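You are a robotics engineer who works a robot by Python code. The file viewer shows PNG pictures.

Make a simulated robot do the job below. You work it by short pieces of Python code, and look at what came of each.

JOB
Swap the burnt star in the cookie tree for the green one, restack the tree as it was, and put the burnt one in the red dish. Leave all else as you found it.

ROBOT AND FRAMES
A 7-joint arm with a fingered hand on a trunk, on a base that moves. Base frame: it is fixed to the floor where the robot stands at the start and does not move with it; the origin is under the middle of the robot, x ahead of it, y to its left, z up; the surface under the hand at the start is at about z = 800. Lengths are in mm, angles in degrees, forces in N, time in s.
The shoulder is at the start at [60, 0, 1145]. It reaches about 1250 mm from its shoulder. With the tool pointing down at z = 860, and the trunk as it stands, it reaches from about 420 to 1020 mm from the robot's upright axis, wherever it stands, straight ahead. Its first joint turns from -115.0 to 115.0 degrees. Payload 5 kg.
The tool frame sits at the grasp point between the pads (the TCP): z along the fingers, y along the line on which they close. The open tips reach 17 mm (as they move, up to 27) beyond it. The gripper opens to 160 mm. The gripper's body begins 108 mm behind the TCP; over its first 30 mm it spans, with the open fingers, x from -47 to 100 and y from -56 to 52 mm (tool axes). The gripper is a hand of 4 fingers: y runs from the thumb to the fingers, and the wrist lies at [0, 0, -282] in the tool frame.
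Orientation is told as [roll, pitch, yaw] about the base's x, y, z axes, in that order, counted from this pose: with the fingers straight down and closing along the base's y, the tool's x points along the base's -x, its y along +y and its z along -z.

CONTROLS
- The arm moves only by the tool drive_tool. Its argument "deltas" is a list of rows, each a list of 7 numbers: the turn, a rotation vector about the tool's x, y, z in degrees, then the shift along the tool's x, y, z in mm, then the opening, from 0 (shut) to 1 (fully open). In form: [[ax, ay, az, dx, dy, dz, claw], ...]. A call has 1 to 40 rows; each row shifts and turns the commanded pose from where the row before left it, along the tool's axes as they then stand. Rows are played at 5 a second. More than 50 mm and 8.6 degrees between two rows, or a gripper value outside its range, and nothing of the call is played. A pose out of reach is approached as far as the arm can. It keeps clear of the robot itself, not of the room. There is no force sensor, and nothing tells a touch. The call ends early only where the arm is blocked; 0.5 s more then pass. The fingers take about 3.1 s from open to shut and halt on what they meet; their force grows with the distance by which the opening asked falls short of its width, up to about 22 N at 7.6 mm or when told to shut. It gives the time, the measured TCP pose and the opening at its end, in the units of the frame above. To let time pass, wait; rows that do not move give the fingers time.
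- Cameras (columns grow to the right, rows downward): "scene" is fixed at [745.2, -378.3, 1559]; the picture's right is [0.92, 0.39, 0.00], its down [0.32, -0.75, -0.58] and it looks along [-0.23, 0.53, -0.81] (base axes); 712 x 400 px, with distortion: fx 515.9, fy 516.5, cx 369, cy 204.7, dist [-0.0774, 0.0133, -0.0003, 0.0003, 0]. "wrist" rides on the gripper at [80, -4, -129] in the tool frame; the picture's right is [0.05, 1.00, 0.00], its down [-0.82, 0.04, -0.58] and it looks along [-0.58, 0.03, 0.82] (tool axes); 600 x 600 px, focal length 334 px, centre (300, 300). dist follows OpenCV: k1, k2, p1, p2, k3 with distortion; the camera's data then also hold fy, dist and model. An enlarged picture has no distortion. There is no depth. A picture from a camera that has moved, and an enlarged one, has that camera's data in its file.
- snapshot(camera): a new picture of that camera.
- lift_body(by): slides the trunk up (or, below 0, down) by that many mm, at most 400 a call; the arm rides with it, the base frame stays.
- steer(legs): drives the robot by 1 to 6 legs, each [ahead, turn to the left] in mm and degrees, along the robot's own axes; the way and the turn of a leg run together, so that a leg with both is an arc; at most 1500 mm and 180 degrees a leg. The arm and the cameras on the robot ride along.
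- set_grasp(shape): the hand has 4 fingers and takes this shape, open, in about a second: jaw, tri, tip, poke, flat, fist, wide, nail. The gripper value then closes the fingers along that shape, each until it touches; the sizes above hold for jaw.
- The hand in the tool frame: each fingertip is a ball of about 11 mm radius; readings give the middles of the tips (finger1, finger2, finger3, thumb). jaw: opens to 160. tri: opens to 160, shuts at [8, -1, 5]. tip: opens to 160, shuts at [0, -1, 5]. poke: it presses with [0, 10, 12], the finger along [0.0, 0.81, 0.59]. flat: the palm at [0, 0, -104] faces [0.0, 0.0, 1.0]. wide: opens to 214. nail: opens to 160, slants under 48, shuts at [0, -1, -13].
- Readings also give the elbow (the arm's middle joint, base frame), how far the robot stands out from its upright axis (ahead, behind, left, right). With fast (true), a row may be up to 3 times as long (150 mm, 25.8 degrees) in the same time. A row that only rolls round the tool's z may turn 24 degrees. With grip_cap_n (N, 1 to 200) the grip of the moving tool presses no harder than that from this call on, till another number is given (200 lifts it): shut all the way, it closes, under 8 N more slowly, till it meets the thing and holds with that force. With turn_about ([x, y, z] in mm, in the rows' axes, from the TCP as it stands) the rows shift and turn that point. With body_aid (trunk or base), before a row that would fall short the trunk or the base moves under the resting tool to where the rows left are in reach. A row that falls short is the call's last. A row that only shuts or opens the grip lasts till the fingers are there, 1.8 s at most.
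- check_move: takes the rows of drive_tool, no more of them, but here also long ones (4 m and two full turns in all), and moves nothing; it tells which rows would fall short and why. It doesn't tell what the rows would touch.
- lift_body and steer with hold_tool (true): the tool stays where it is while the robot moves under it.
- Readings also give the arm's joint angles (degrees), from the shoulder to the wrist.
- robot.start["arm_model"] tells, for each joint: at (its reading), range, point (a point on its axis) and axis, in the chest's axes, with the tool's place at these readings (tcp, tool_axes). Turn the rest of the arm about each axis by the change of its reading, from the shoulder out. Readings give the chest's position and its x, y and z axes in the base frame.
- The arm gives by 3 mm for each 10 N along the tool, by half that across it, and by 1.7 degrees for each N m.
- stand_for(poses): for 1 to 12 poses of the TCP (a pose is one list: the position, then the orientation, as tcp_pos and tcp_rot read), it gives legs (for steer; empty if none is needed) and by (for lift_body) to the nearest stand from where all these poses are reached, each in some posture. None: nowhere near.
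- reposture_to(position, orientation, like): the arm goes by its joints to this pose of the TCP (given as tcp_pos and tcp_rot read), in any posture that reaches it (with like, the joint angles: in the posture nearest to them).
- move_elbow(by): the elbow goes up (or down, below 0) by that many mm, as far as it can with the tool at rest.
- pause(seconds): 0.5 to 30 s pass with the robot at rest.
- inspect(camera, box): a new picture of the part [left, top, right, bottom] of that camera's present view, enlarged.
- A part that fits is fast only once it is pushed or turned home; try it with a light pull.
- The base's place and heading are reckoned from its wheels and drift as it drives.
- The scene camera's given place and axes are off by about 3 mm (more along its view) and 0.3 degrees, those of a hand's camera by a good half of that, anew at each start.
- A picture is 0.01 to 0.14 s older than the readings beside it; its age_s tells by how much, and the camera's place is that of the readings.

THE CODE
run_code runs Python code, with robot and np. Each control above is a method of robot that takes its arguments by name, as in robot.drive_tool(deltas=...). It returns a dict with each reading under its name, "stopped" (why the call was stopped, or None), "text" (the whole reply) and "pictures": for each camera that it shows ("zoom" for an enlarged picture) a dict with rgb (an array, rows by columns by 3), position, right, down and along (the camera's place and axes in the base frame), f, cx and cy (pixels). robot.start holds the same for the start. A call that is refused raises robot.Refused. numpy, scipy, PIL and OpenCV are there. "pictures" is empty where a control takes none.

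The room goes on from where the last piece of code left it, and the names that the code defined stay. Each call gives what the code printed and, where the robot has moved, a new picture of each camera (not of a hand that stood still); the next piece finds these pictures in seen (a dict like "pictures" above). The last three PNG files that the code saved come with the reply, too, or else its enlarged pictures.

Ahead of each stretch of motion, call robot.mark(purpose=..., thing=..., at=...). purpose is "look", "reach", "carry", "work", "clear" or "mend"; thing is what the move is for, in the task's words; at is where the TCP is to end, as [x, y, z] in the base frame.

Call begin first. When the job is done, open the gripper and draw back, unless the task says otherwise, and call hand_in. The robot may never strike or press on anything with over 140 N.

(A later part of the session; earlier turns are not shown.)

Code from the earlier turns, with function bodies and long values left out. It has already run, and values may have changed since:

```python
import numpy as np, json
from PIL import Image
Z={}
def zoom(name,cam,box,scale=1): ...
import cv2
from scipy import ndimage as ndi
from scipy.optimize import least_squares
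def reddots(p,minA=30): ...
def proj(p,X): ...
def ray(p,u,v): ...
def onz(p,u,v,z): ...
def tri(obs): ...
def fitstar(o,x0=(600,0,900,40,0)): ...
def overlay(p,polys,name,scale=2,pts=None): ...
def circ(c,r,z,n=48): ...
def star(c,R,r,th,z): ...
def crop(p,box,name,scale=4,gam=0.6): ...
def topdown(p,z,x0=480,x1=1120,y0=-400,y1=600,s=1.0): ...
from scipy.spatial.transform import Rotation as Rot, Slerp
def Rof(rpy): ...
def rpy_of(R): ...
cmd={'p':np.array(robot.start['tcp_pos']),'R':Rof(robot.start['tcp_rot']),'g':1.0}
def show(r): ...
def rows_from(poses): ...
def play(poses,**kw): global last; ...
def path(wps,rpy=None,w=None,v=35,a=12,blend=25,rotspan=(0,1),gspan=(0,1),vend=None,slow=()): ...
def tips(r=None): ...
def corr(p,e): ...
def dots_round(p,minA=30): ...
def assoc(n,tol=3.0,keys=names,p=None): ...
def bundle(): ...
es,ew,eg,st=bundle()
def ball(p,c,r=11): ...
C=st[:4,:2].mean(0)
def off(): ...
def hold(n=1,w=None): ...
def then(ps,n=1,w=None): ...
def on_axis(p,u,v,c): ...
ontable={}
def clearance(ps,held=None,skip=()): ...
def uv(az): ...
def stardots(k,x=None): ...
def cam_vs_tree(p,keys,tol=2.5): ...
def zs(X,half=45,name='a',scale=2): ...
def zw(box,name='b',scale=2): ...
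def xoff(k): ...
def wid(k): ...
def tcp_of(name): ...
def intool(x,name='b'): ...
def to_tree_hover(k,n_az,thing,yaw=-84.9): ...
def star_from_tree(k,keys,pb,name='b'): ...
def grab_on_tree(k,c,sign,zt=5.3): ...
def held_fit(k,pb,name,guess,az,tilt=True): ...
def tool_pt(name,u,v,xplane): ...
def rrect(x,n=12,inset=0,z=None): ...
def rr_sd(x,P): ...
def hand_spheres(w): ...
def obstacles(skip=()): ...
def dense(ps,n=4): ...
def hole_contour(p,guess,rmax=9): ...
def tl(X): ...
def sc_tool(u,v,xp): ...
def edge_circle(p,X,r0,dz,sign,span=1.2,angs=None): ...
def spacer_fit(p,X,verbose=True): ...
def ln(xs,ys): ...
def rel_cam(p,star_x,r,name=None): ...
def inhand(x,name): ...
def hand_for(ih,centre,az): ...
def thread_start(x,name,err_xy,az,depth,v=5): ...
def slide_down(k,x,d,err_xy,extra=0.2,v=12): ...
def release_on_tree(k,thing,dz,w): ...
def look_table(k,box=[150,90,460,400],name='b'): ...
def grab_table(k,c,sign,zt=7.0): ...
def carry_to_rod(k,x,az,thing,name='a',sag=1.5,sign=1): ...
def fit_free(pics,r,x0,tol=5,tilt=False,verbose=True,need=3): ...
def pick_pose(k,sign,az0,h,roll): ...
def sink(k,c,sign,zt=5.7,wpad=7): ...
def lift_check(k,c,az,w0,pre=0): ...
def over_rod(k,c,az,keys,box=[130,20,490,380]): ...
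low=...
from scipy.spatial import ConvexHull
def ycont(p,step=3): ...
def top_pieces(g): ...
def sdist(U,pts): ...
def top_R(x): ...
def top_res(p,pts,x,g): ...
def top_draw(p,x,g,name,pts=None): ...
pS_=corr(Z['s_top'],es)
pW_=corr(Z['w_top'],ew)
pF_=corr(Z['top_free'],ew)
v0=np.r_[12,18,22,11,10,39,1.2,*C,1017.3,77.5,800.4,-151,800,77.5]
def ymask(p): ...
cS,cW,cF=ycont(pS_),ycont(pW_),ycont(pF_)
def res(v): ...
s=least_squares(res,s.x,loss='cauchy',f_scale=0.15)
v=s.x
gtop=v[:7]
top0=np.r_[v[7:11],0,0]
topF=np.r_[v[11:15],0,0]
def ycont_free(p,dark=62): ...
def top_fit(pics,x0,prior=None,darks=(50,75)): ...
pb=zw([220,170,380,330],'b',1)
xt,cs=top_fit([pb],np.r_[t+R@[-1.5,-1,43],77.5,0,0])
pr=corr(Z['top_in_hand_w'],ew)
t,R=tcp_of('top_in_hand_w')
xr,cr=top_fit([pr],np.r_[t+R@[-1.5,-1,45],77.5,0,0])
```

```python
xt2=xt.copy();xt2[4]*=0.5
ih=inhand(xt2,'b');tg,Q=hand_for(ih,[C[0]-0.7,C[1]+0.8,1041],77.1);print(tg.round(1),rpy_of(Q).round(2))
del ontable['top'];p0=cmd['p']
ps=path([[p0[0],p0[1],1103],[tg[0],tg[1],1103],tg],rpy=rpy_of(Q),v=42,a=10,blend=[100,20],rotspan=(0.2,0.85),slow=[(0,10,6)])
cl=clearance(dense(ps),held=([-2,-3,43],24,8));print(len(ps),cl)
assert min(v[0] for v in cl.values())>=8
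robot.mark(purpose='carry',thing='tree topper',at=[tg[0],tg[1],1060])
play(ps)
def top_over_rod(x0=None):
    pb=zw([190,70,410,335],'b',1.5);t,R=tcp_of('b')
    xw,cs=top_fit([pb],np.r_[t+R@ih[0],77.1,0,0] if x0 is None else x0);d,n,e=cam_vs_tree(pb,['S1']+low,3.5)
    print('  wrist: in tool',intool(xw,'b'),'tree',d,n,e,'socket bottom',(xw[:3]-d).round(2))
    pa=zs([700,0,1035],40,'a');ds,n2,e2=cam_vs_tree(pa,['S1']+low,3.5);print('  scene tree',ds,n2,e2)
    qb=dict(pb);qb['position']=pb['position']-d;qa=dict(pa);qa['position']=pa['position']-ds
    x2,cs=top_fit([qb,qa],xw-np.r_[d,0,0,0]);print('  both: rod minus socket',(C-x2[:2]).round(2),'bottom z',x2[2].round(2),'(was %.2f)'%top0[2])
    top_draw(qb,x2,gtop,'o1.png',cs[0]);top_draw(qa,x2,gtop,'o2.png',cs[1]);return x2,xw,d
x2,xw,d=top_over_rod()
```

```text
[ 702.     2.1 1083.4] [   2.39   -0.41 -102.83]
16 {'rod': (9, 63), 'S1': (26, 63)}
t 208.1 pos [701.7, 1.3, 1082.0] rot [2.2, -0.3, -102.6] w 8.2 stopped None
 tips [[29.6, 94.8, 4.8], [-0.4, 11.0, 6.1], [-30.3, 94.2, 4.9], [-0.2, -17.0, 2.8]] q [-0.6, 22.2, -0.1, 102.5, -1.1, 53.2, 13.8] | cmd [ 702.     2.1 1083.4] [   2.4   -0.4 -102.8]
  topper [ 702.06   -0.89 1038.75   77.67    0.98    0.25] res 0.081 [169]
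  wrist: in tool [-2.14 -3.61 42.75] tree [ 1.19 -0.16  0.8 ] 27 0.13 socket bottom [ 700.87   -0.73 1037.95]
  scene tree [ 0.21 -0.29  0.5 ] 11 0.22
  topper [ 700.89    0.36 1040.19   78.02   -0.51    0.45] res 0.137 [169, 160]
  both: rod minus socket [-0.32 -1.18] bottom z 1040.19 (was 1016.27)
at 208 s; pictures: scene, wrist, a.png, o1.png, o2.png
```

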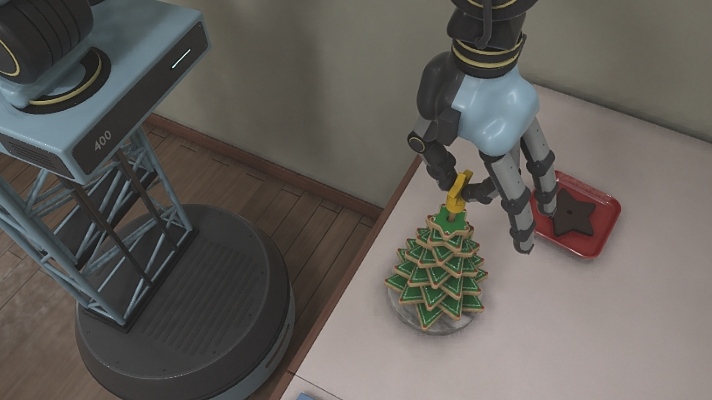

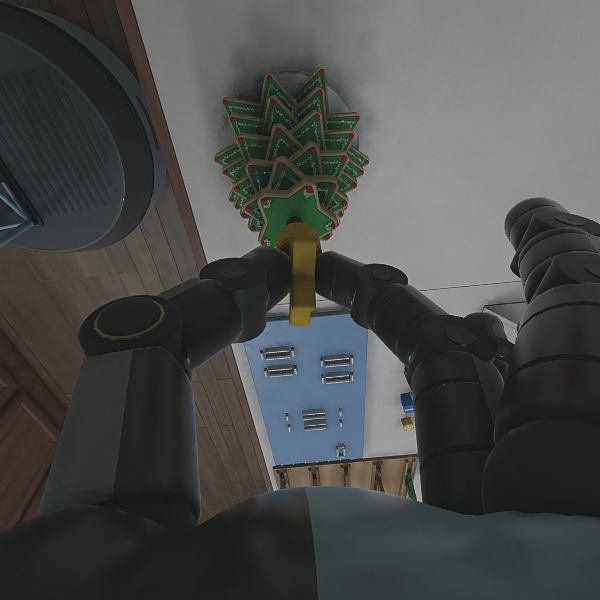

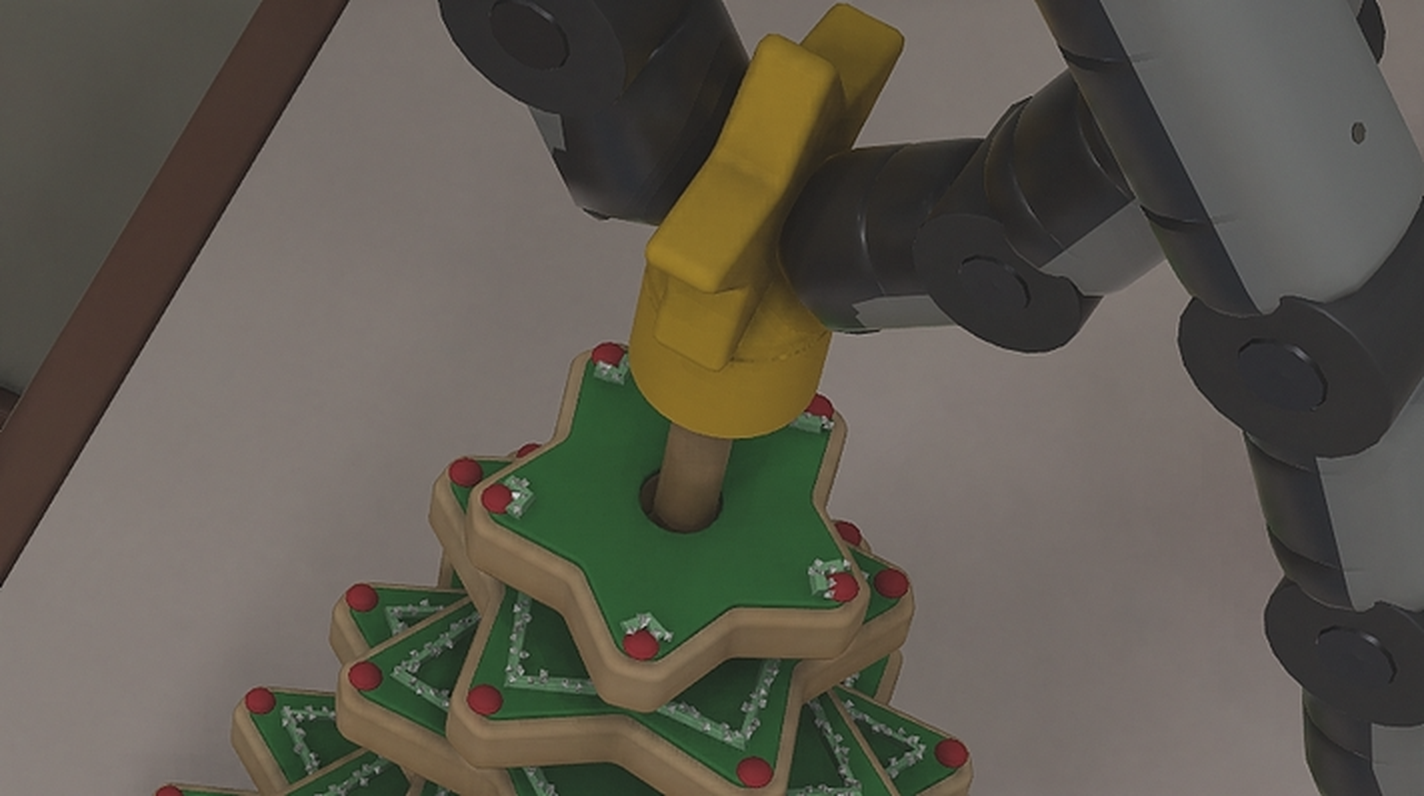

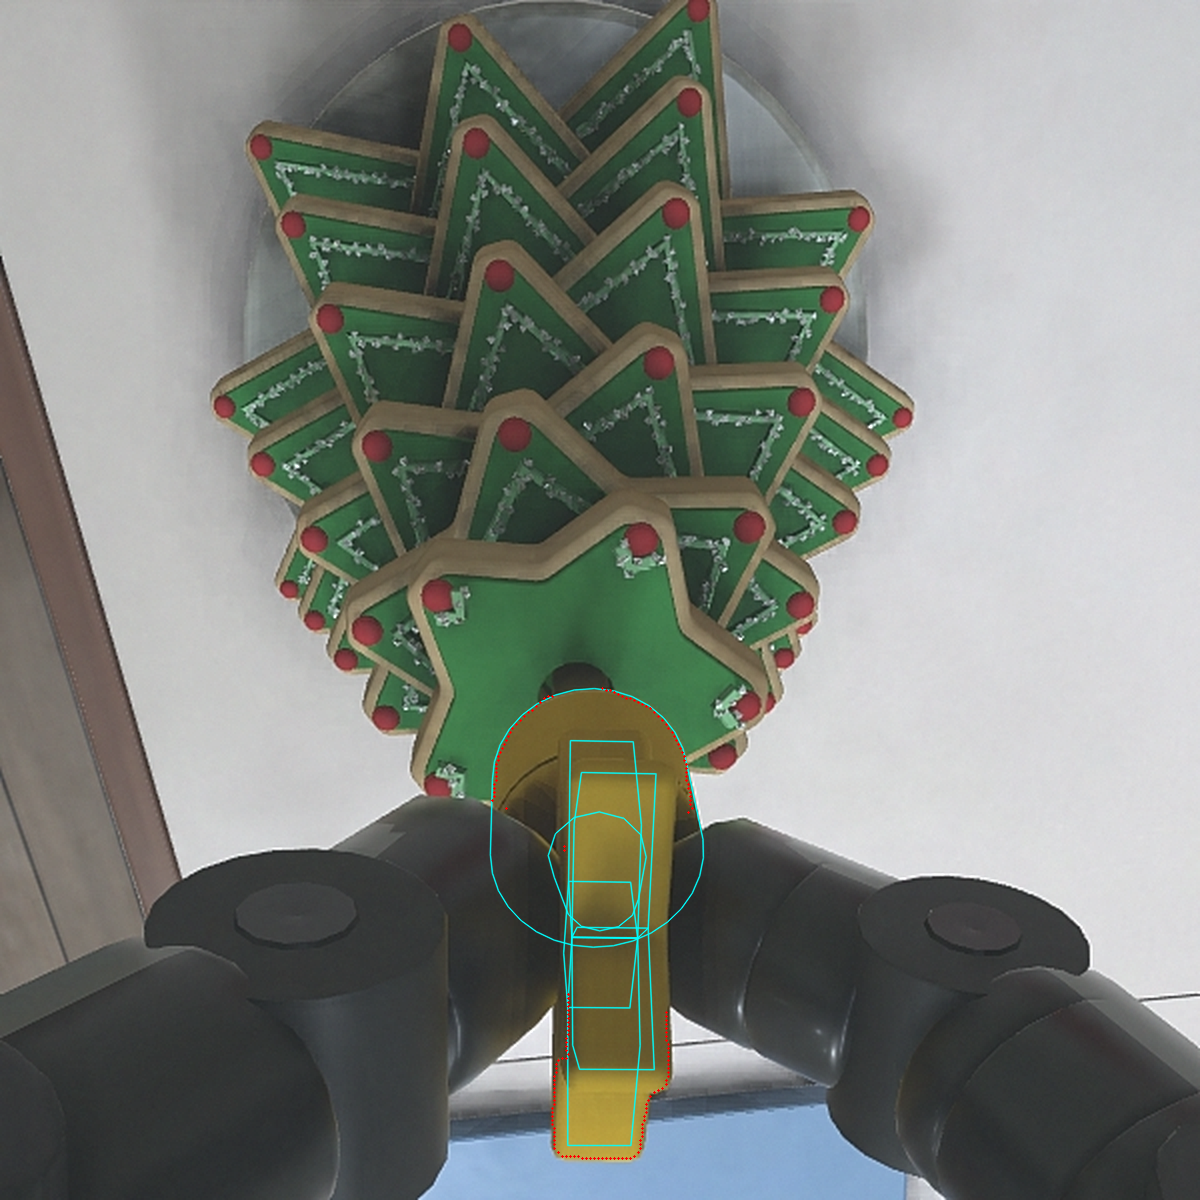

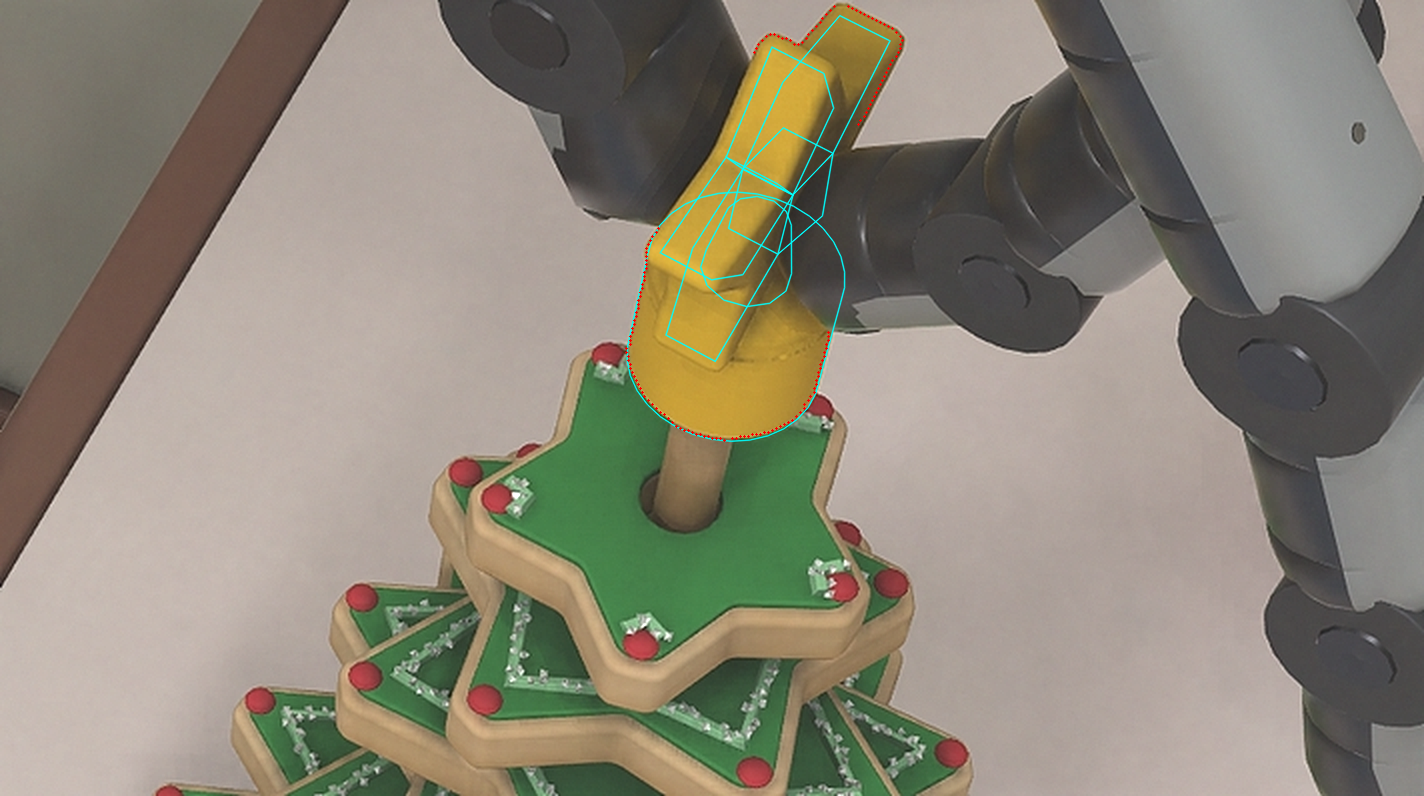

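```python
p0=cmd['p']
play(path([p0+[-0.3,-0.6,-4],p0+[-0.3,-0.6,-23.2]],v=4,a=3,blend=2,slow=[(-6,0,2.5)]))
x2,xw,d=top_over_rod()
```

```text
t 210.0 pos [701.3, 0.8, 1058.0] rot [2.2, -0.3, -102.6] w 8.2 stopped None
 tips [[29.6, 94.8, 4.8], [-0.4, 11.0, 6.1], [-30.3, 94.2, 4.9], [-0.2, -17.0, 2.8]] q [-0.6, 23.5, -0.1, 103.8, -1.1, 50.6, 13.7] | cmd [ 701.7    1.5 1060.2] [   2.4   -0.4 -102.8]
  topper [ 700.11   -1.27 1016.86   77.58    0.65    0.08] res 0.075 [177]
  wrist: in tool [-1.68 -3.51 41.62] tree [-0.01 -0.15  0.76] 24 0.12 socket bottom [ 700.12   -1.12 1016.1 ]
  scene tree [ 0.19 -0.33  0.59] 10 0.21
  topper [ 700.22   -0.42 1017.77   77.55   -0.51    0.19] res 0.106 [177, 158]
  both: rod minus socket [ 0.35 -0.4 ] bottom z 1017.77 (was 1016.27)
at 210 s; pictures: scene, wrist, a.png, o1.png, o2.png
```

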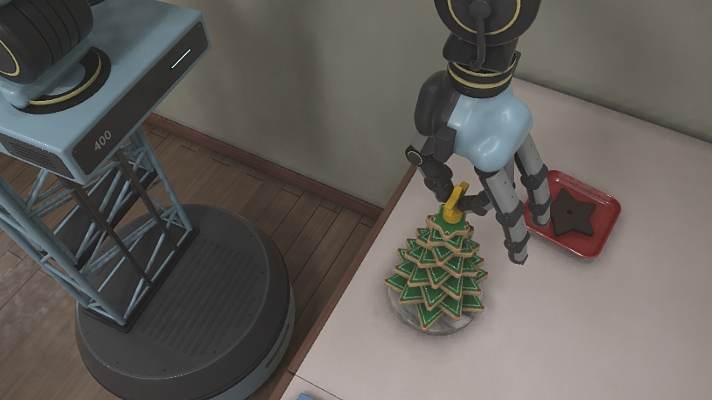

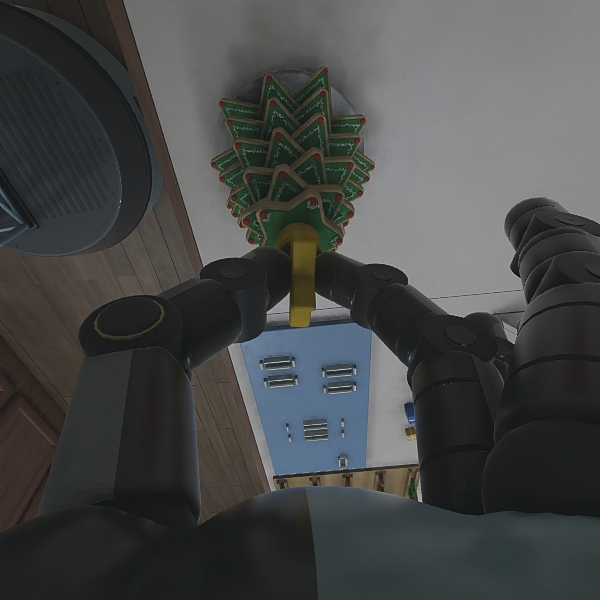

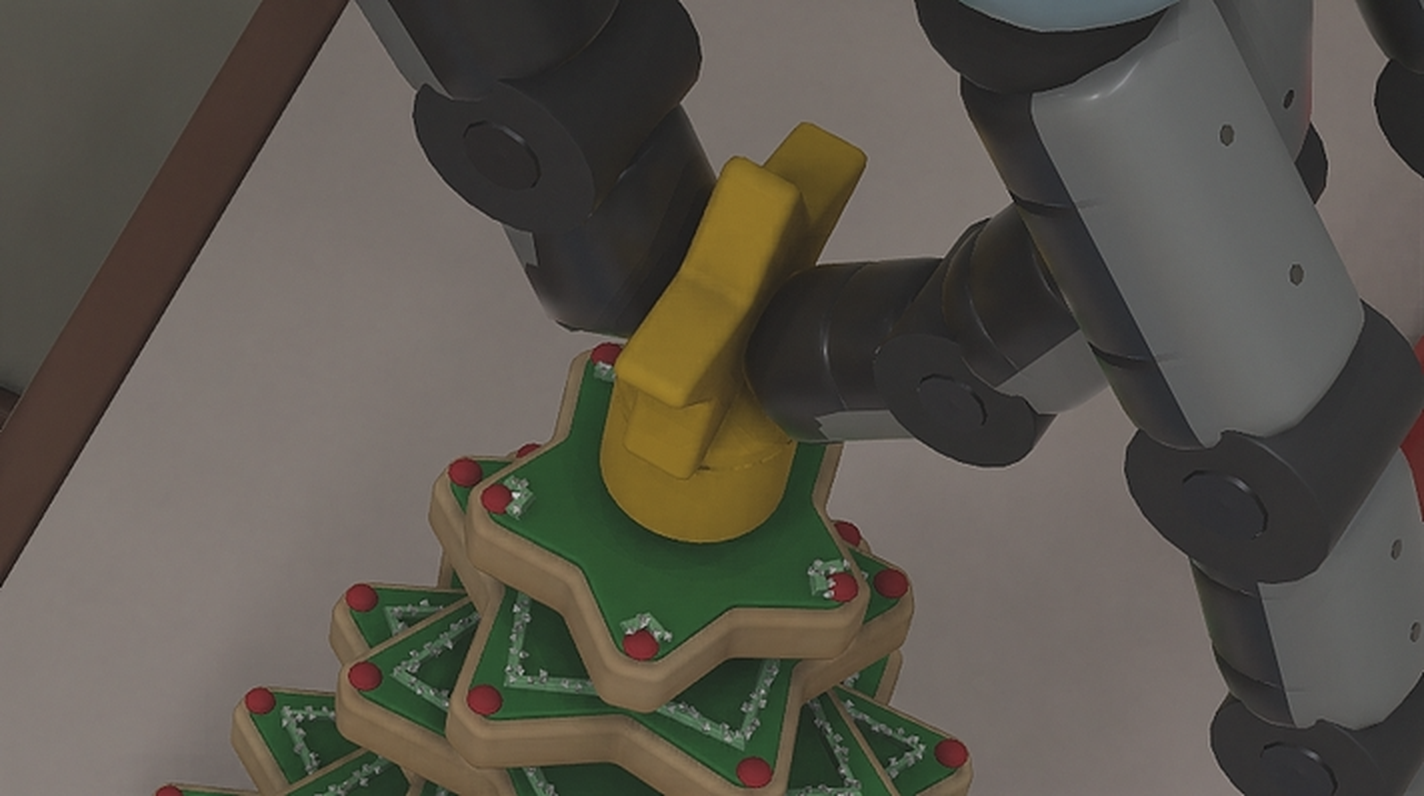

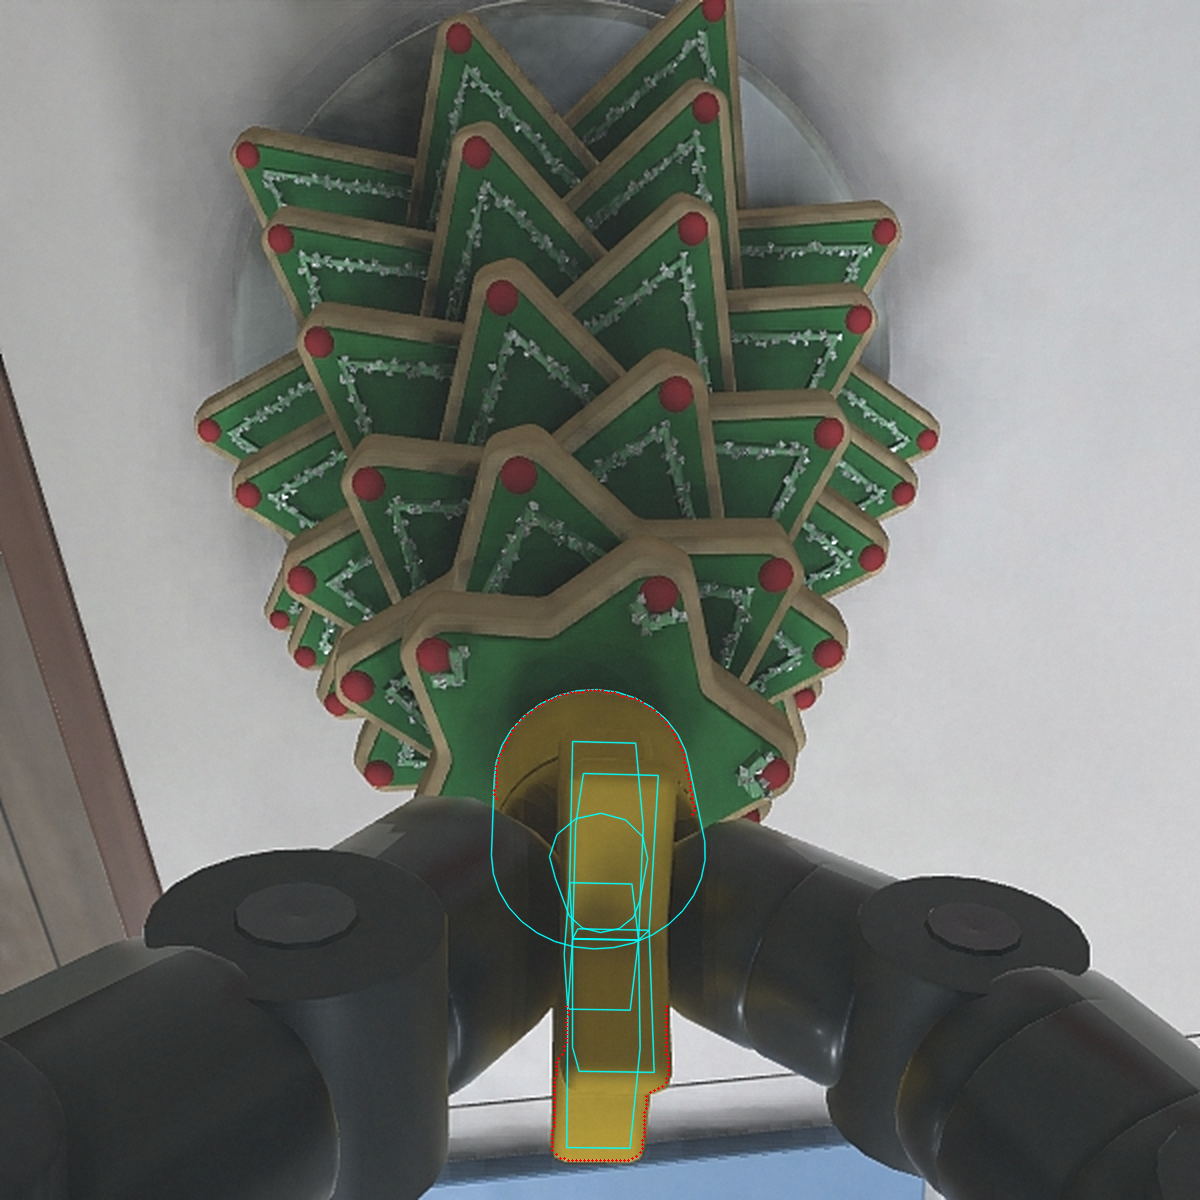

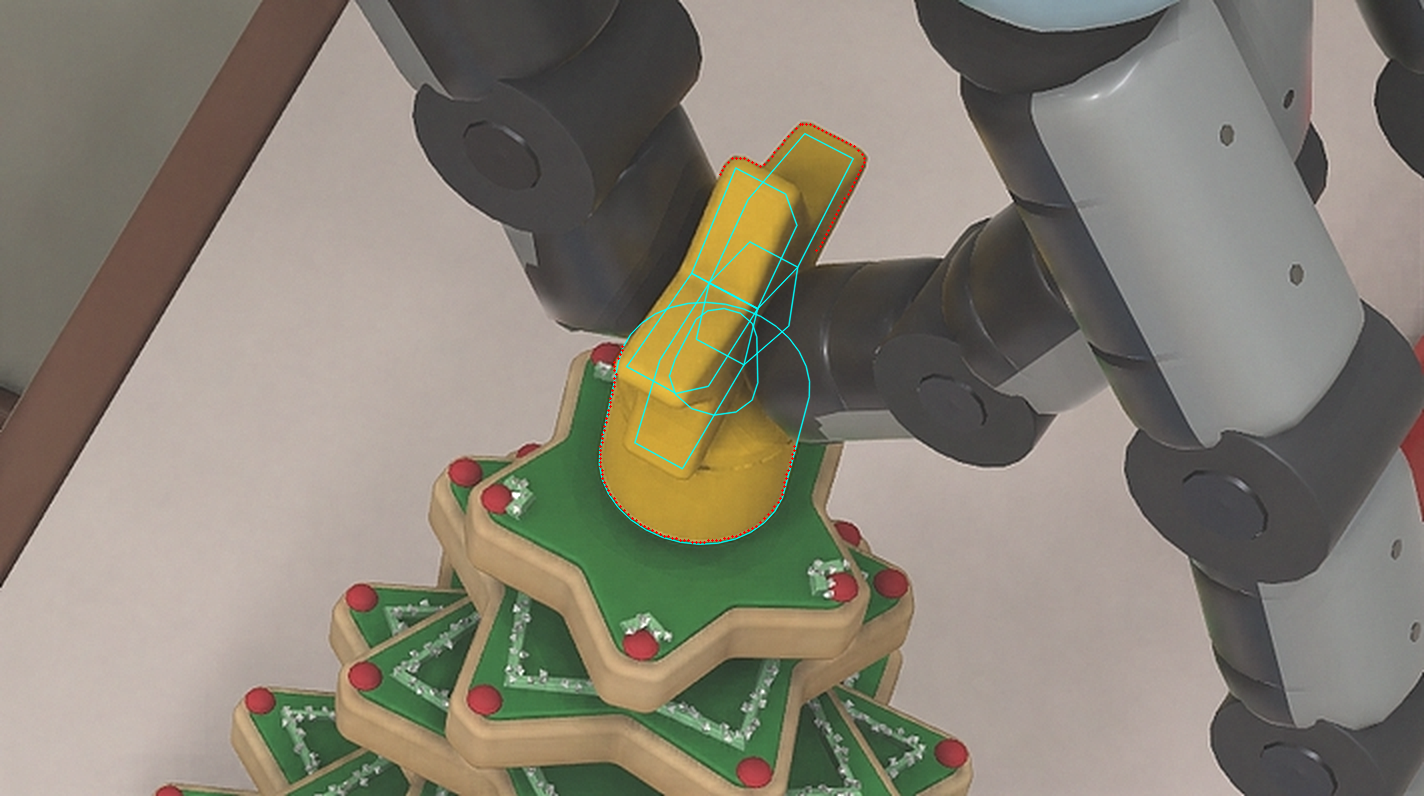

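```python
def warp_to(p,q):
    s=p['f']/q['f'];H,W=q['rgb'].shape[:2]
    M=np.array([[s,0,p['cx']-0.5-s*(q['cx']-0.5)],[0,s,p['cy']-0.5-s*(q['cy']-0.5)]])
    o=dict(q);o['rgb']=cv2.warpAffine(p['rgb'],M,(W,H),flags=cv2.INTER_CUBIC|cv2.WARP_INVERSE_MAP);return o
def cmp_top():
    pa=zs([700,0,1035],40,'a');w=warp_to(Z['a'],Z['s_top'])
    im=np.array(Image.fromarray(w['rgb']).resize((1424,800),Image.LANCZOS))
    for u,v in ycont(Z['s_top'],2): cv2.circle(im,(int(2*u+.5),int(2*v+.5)),1,(0,255,255),-1)
    Image.fromarray(im).save('o1.png')
    cs=ycont_free(pa,75)
    s=least_squares(lambda v:top_res(pa,cs,np.r_[v[0],top0[1],v[1],v[2],0,v[3]],gtop),[top0[0],top0[2],77,0],loss='cauchy',f_scale=0.2)
    c0=ycont_free(pS_,75)
    s0=least_squares(lambda v:top_res(pS_,c0,np.r_[v[0],top0[1],v[1],v[2],0,v[3]],gtop),[top0[0],top0[2],77,0],loss='cauchy',f_scale=0.2)
    print('now x,z,yaw,lean',s.x.round(2),'first',s0.x.round(2))
cmp_top()
```

```text
now x,z,yaw,lean [ 700.42 1018.61   77.49    0.32] first [ 700.53 1016.75   77.14    0.01]
at 210 s; pictures: a.png, o1.png
```

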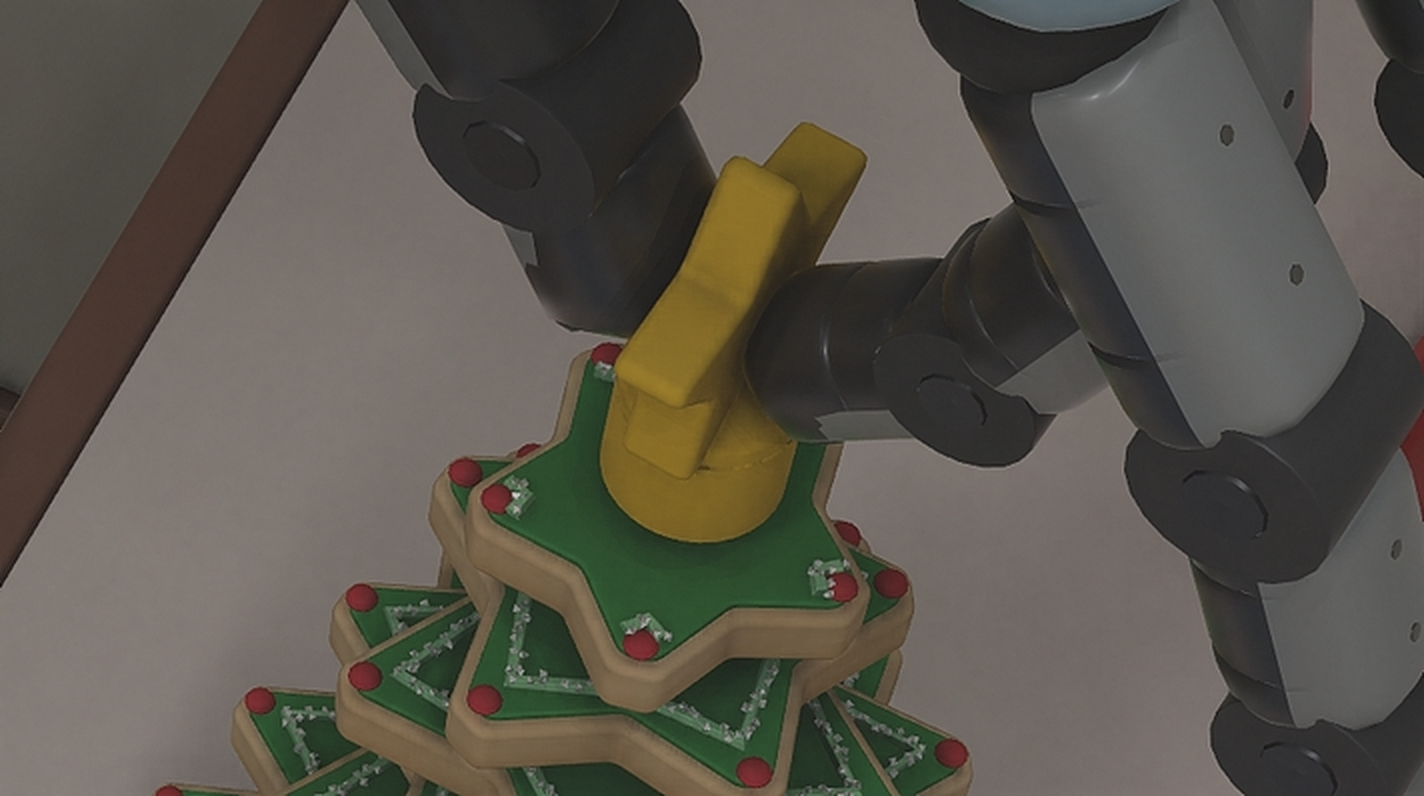

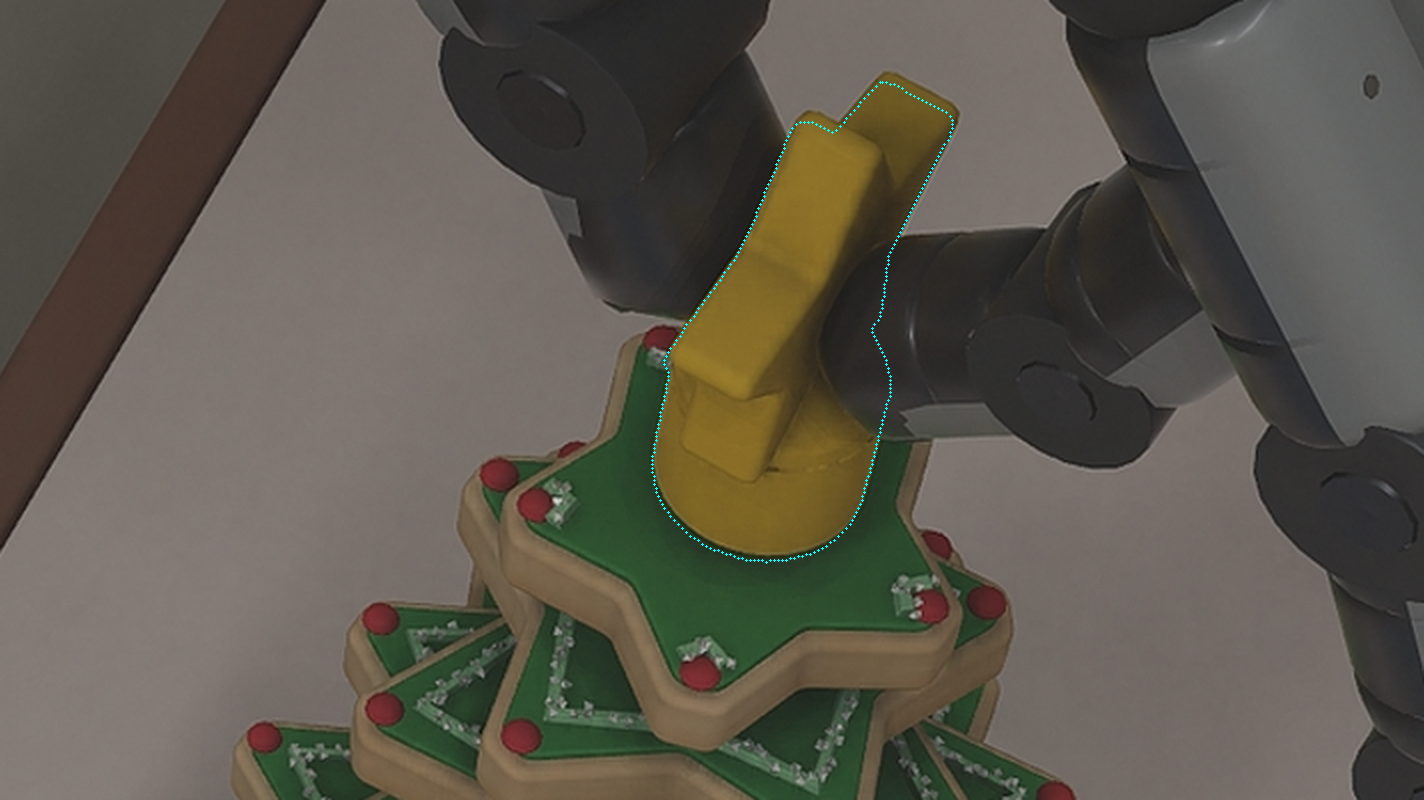

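```python
p0=cmd['p'];play([(p0+[0,-0.15,-1.2],cmd['R'],cmd['g']),(p0+[0,-0.3,-2.4],cmd['R'],cmd['g'])])
x2,xw,d=top_over_rod();cmp_top()
```

```text
t 210.6 pos [701.9, 0.6, 1057.3] rot [2.2, -0.3, -102.6] w 8.3 stopped None
 tips [[29.6, 94.8, 4.8], [-0.4, 11.0, 6.1], [-30.3, 94.2, 4.9], [-0.2, -17.0, 2.8]] q [-0.6, 23.6, -0.1, 103.8, -1.1, 50.5, 13.7] | cmd [ 701.7    1.2 1057.8] [   2.4   -0.4 -102.8]
  topper [ 701.21   -1.27 1015.86   77.66    0.55   -0.08] res 0.061 [174]
  wrist: in tool [-1.6  -3.43 41.16] tree [ 0.72 -0.02  0.25] 28 0.14 socket bottom [ 700.49   -1.25 1015.61]
  scene tree [ 0.19 -0.26  0.5 ] 10 0.2
  topper [ 700.45   -0.54 1017.2    77.84   -0.11    0.06] res 0.1 [174, 157]
  both: rod minus socket [ 0.12 -0.28] bottom z 1017.2 (was 1016.27)
now x,z,yaw,lean [ 700.62 1017.75   77.44   -0.05] first [ 700.53 1016.75   77.14    0.01]
at 211 s; pictures: scene, wrist, o2.png, a.png, o1.png
```

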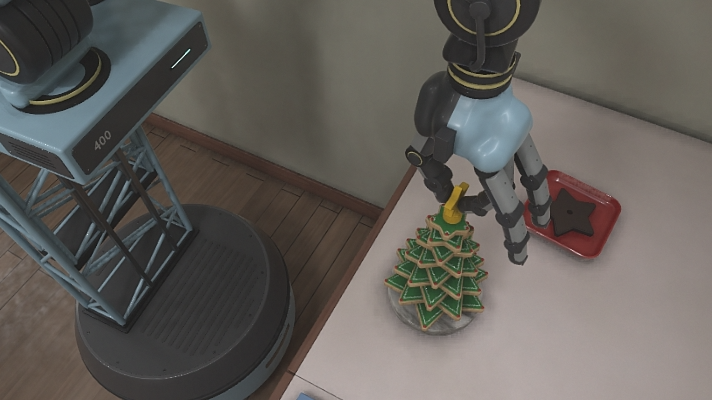

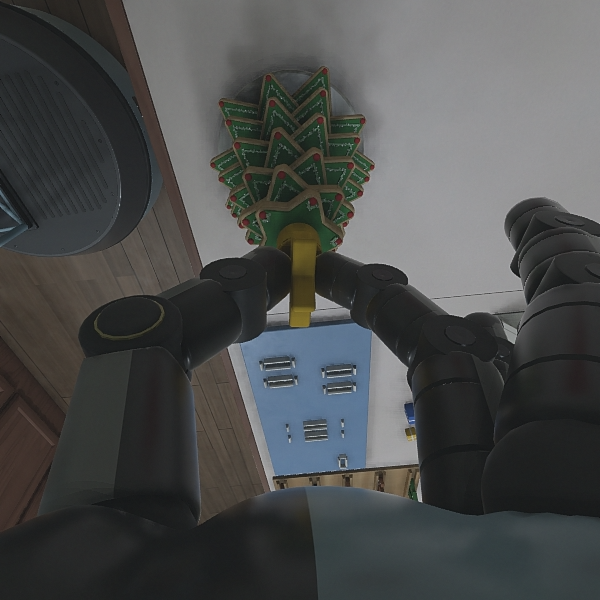

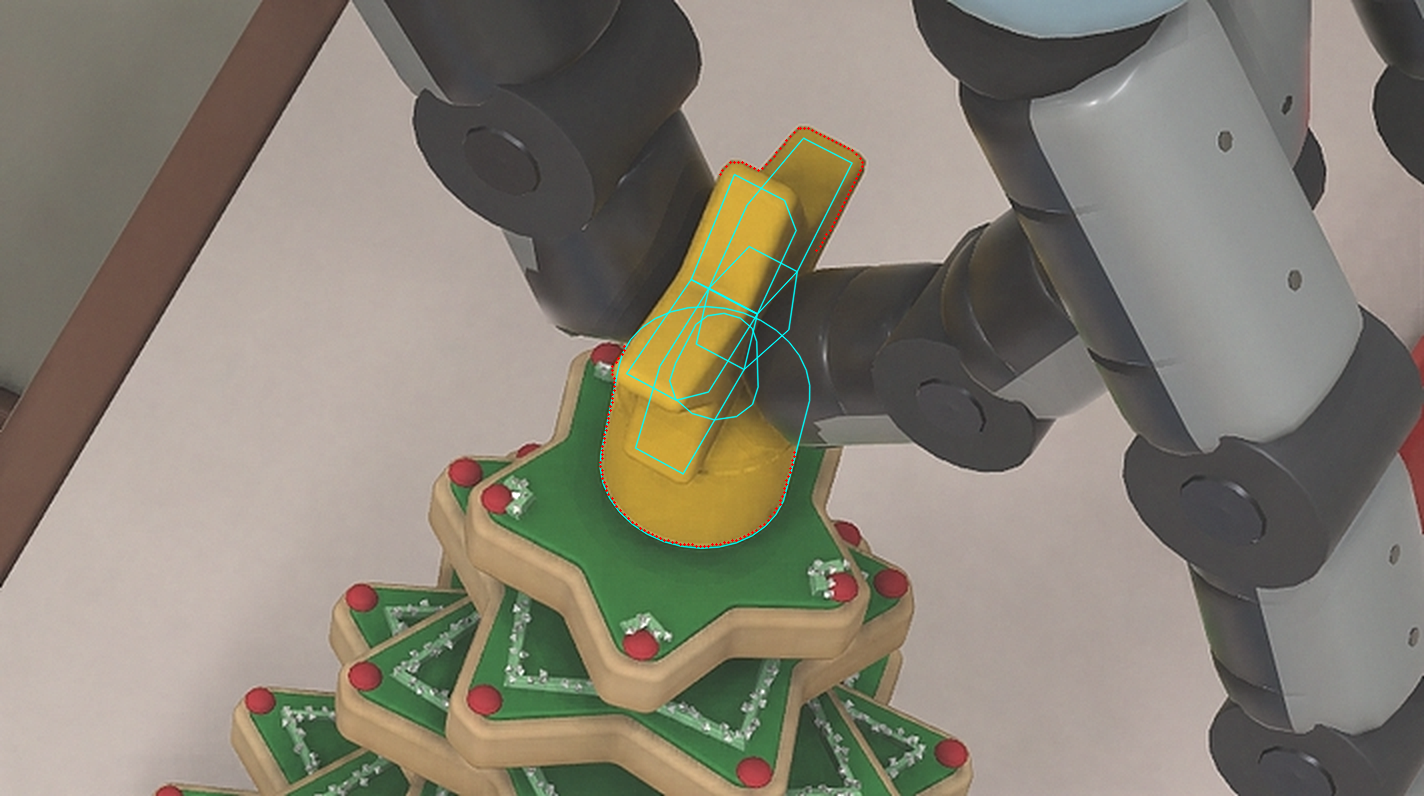

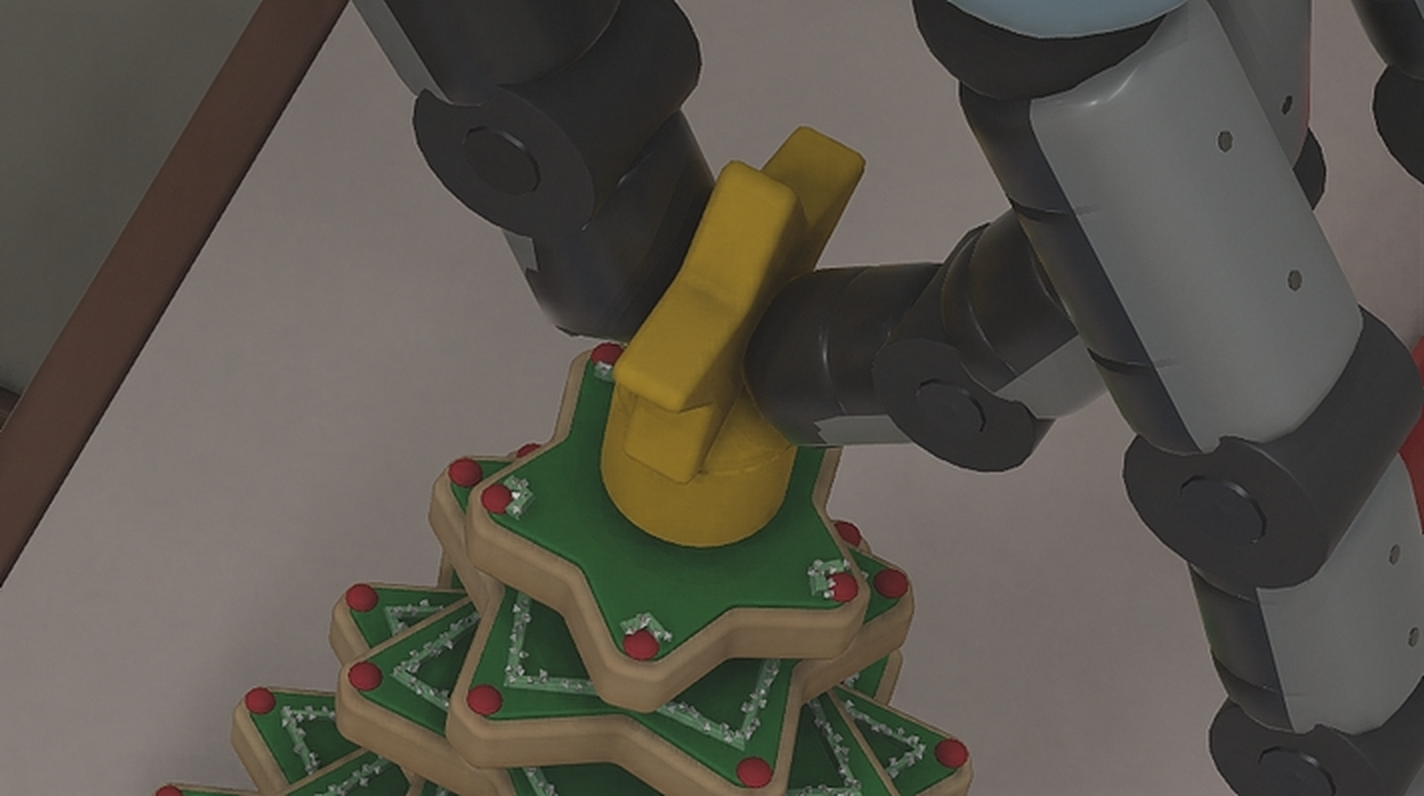

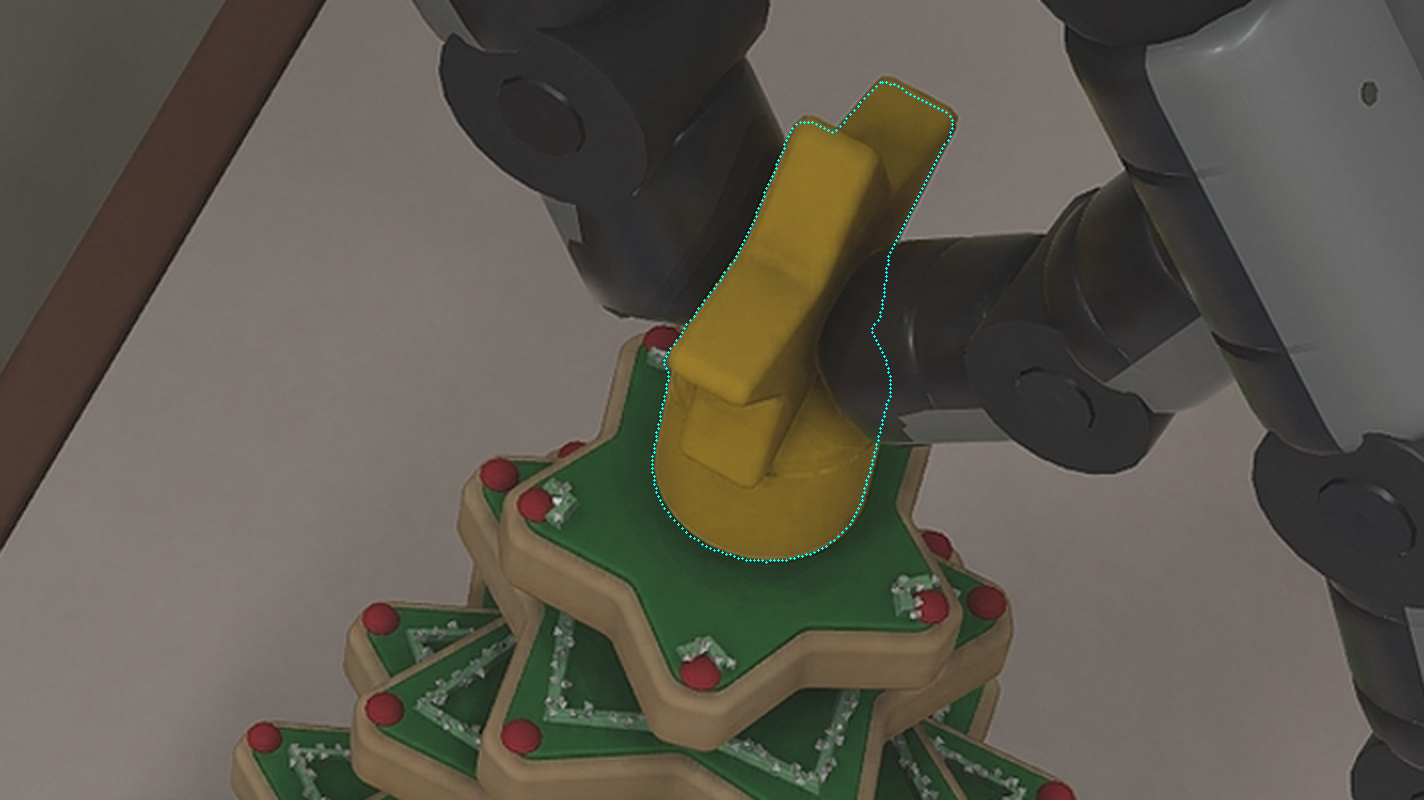

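```python
p0=cmd['p'];end=np.array([640.,0.,1175.])
robot.mark(purpose='clear',thing='tree topper',at=list(end))
play([(p0+[0,0,1.3],cmd['R'],44/160)]+[(p0+[0,0,1.3],cmd['R'],44/160)])
pb=zw([190,70,410,335],'b',1.5);cmp_top()
print(robot.start['tcp_pos'],robot.start['tcp_rot'],robot.start['width'])
```

```text
t 211.4 pos [702.0, 0.7, 1057.0] rot [2.2, -0.3, -102.6] w 11.6 stopped None
 tips [[29.6, 94.8, 4.8], [-0.2, 14.3, 6.3], [-30.3, 94.2, 4.9], [0.7, -19.2, 3.2]] q [-0.6, 23.6, -0.1, 103.9, -1.1, 50.5, 13.7] | cmd [ 701.7    1.2 1059.1] [   2.4   -0.4 -102.8]
now x,z,yaw,lean [ 700.55 1016.7    77.52   -0.1 ] first [ 700.53 1016.75   77.14    0.01]
[637.2, -37.0, 1112.8] [0.2, 0.0, 0.0] 159.9
at 212 s; pictures: scene, wrist, b.png, a.png, o1.png
```

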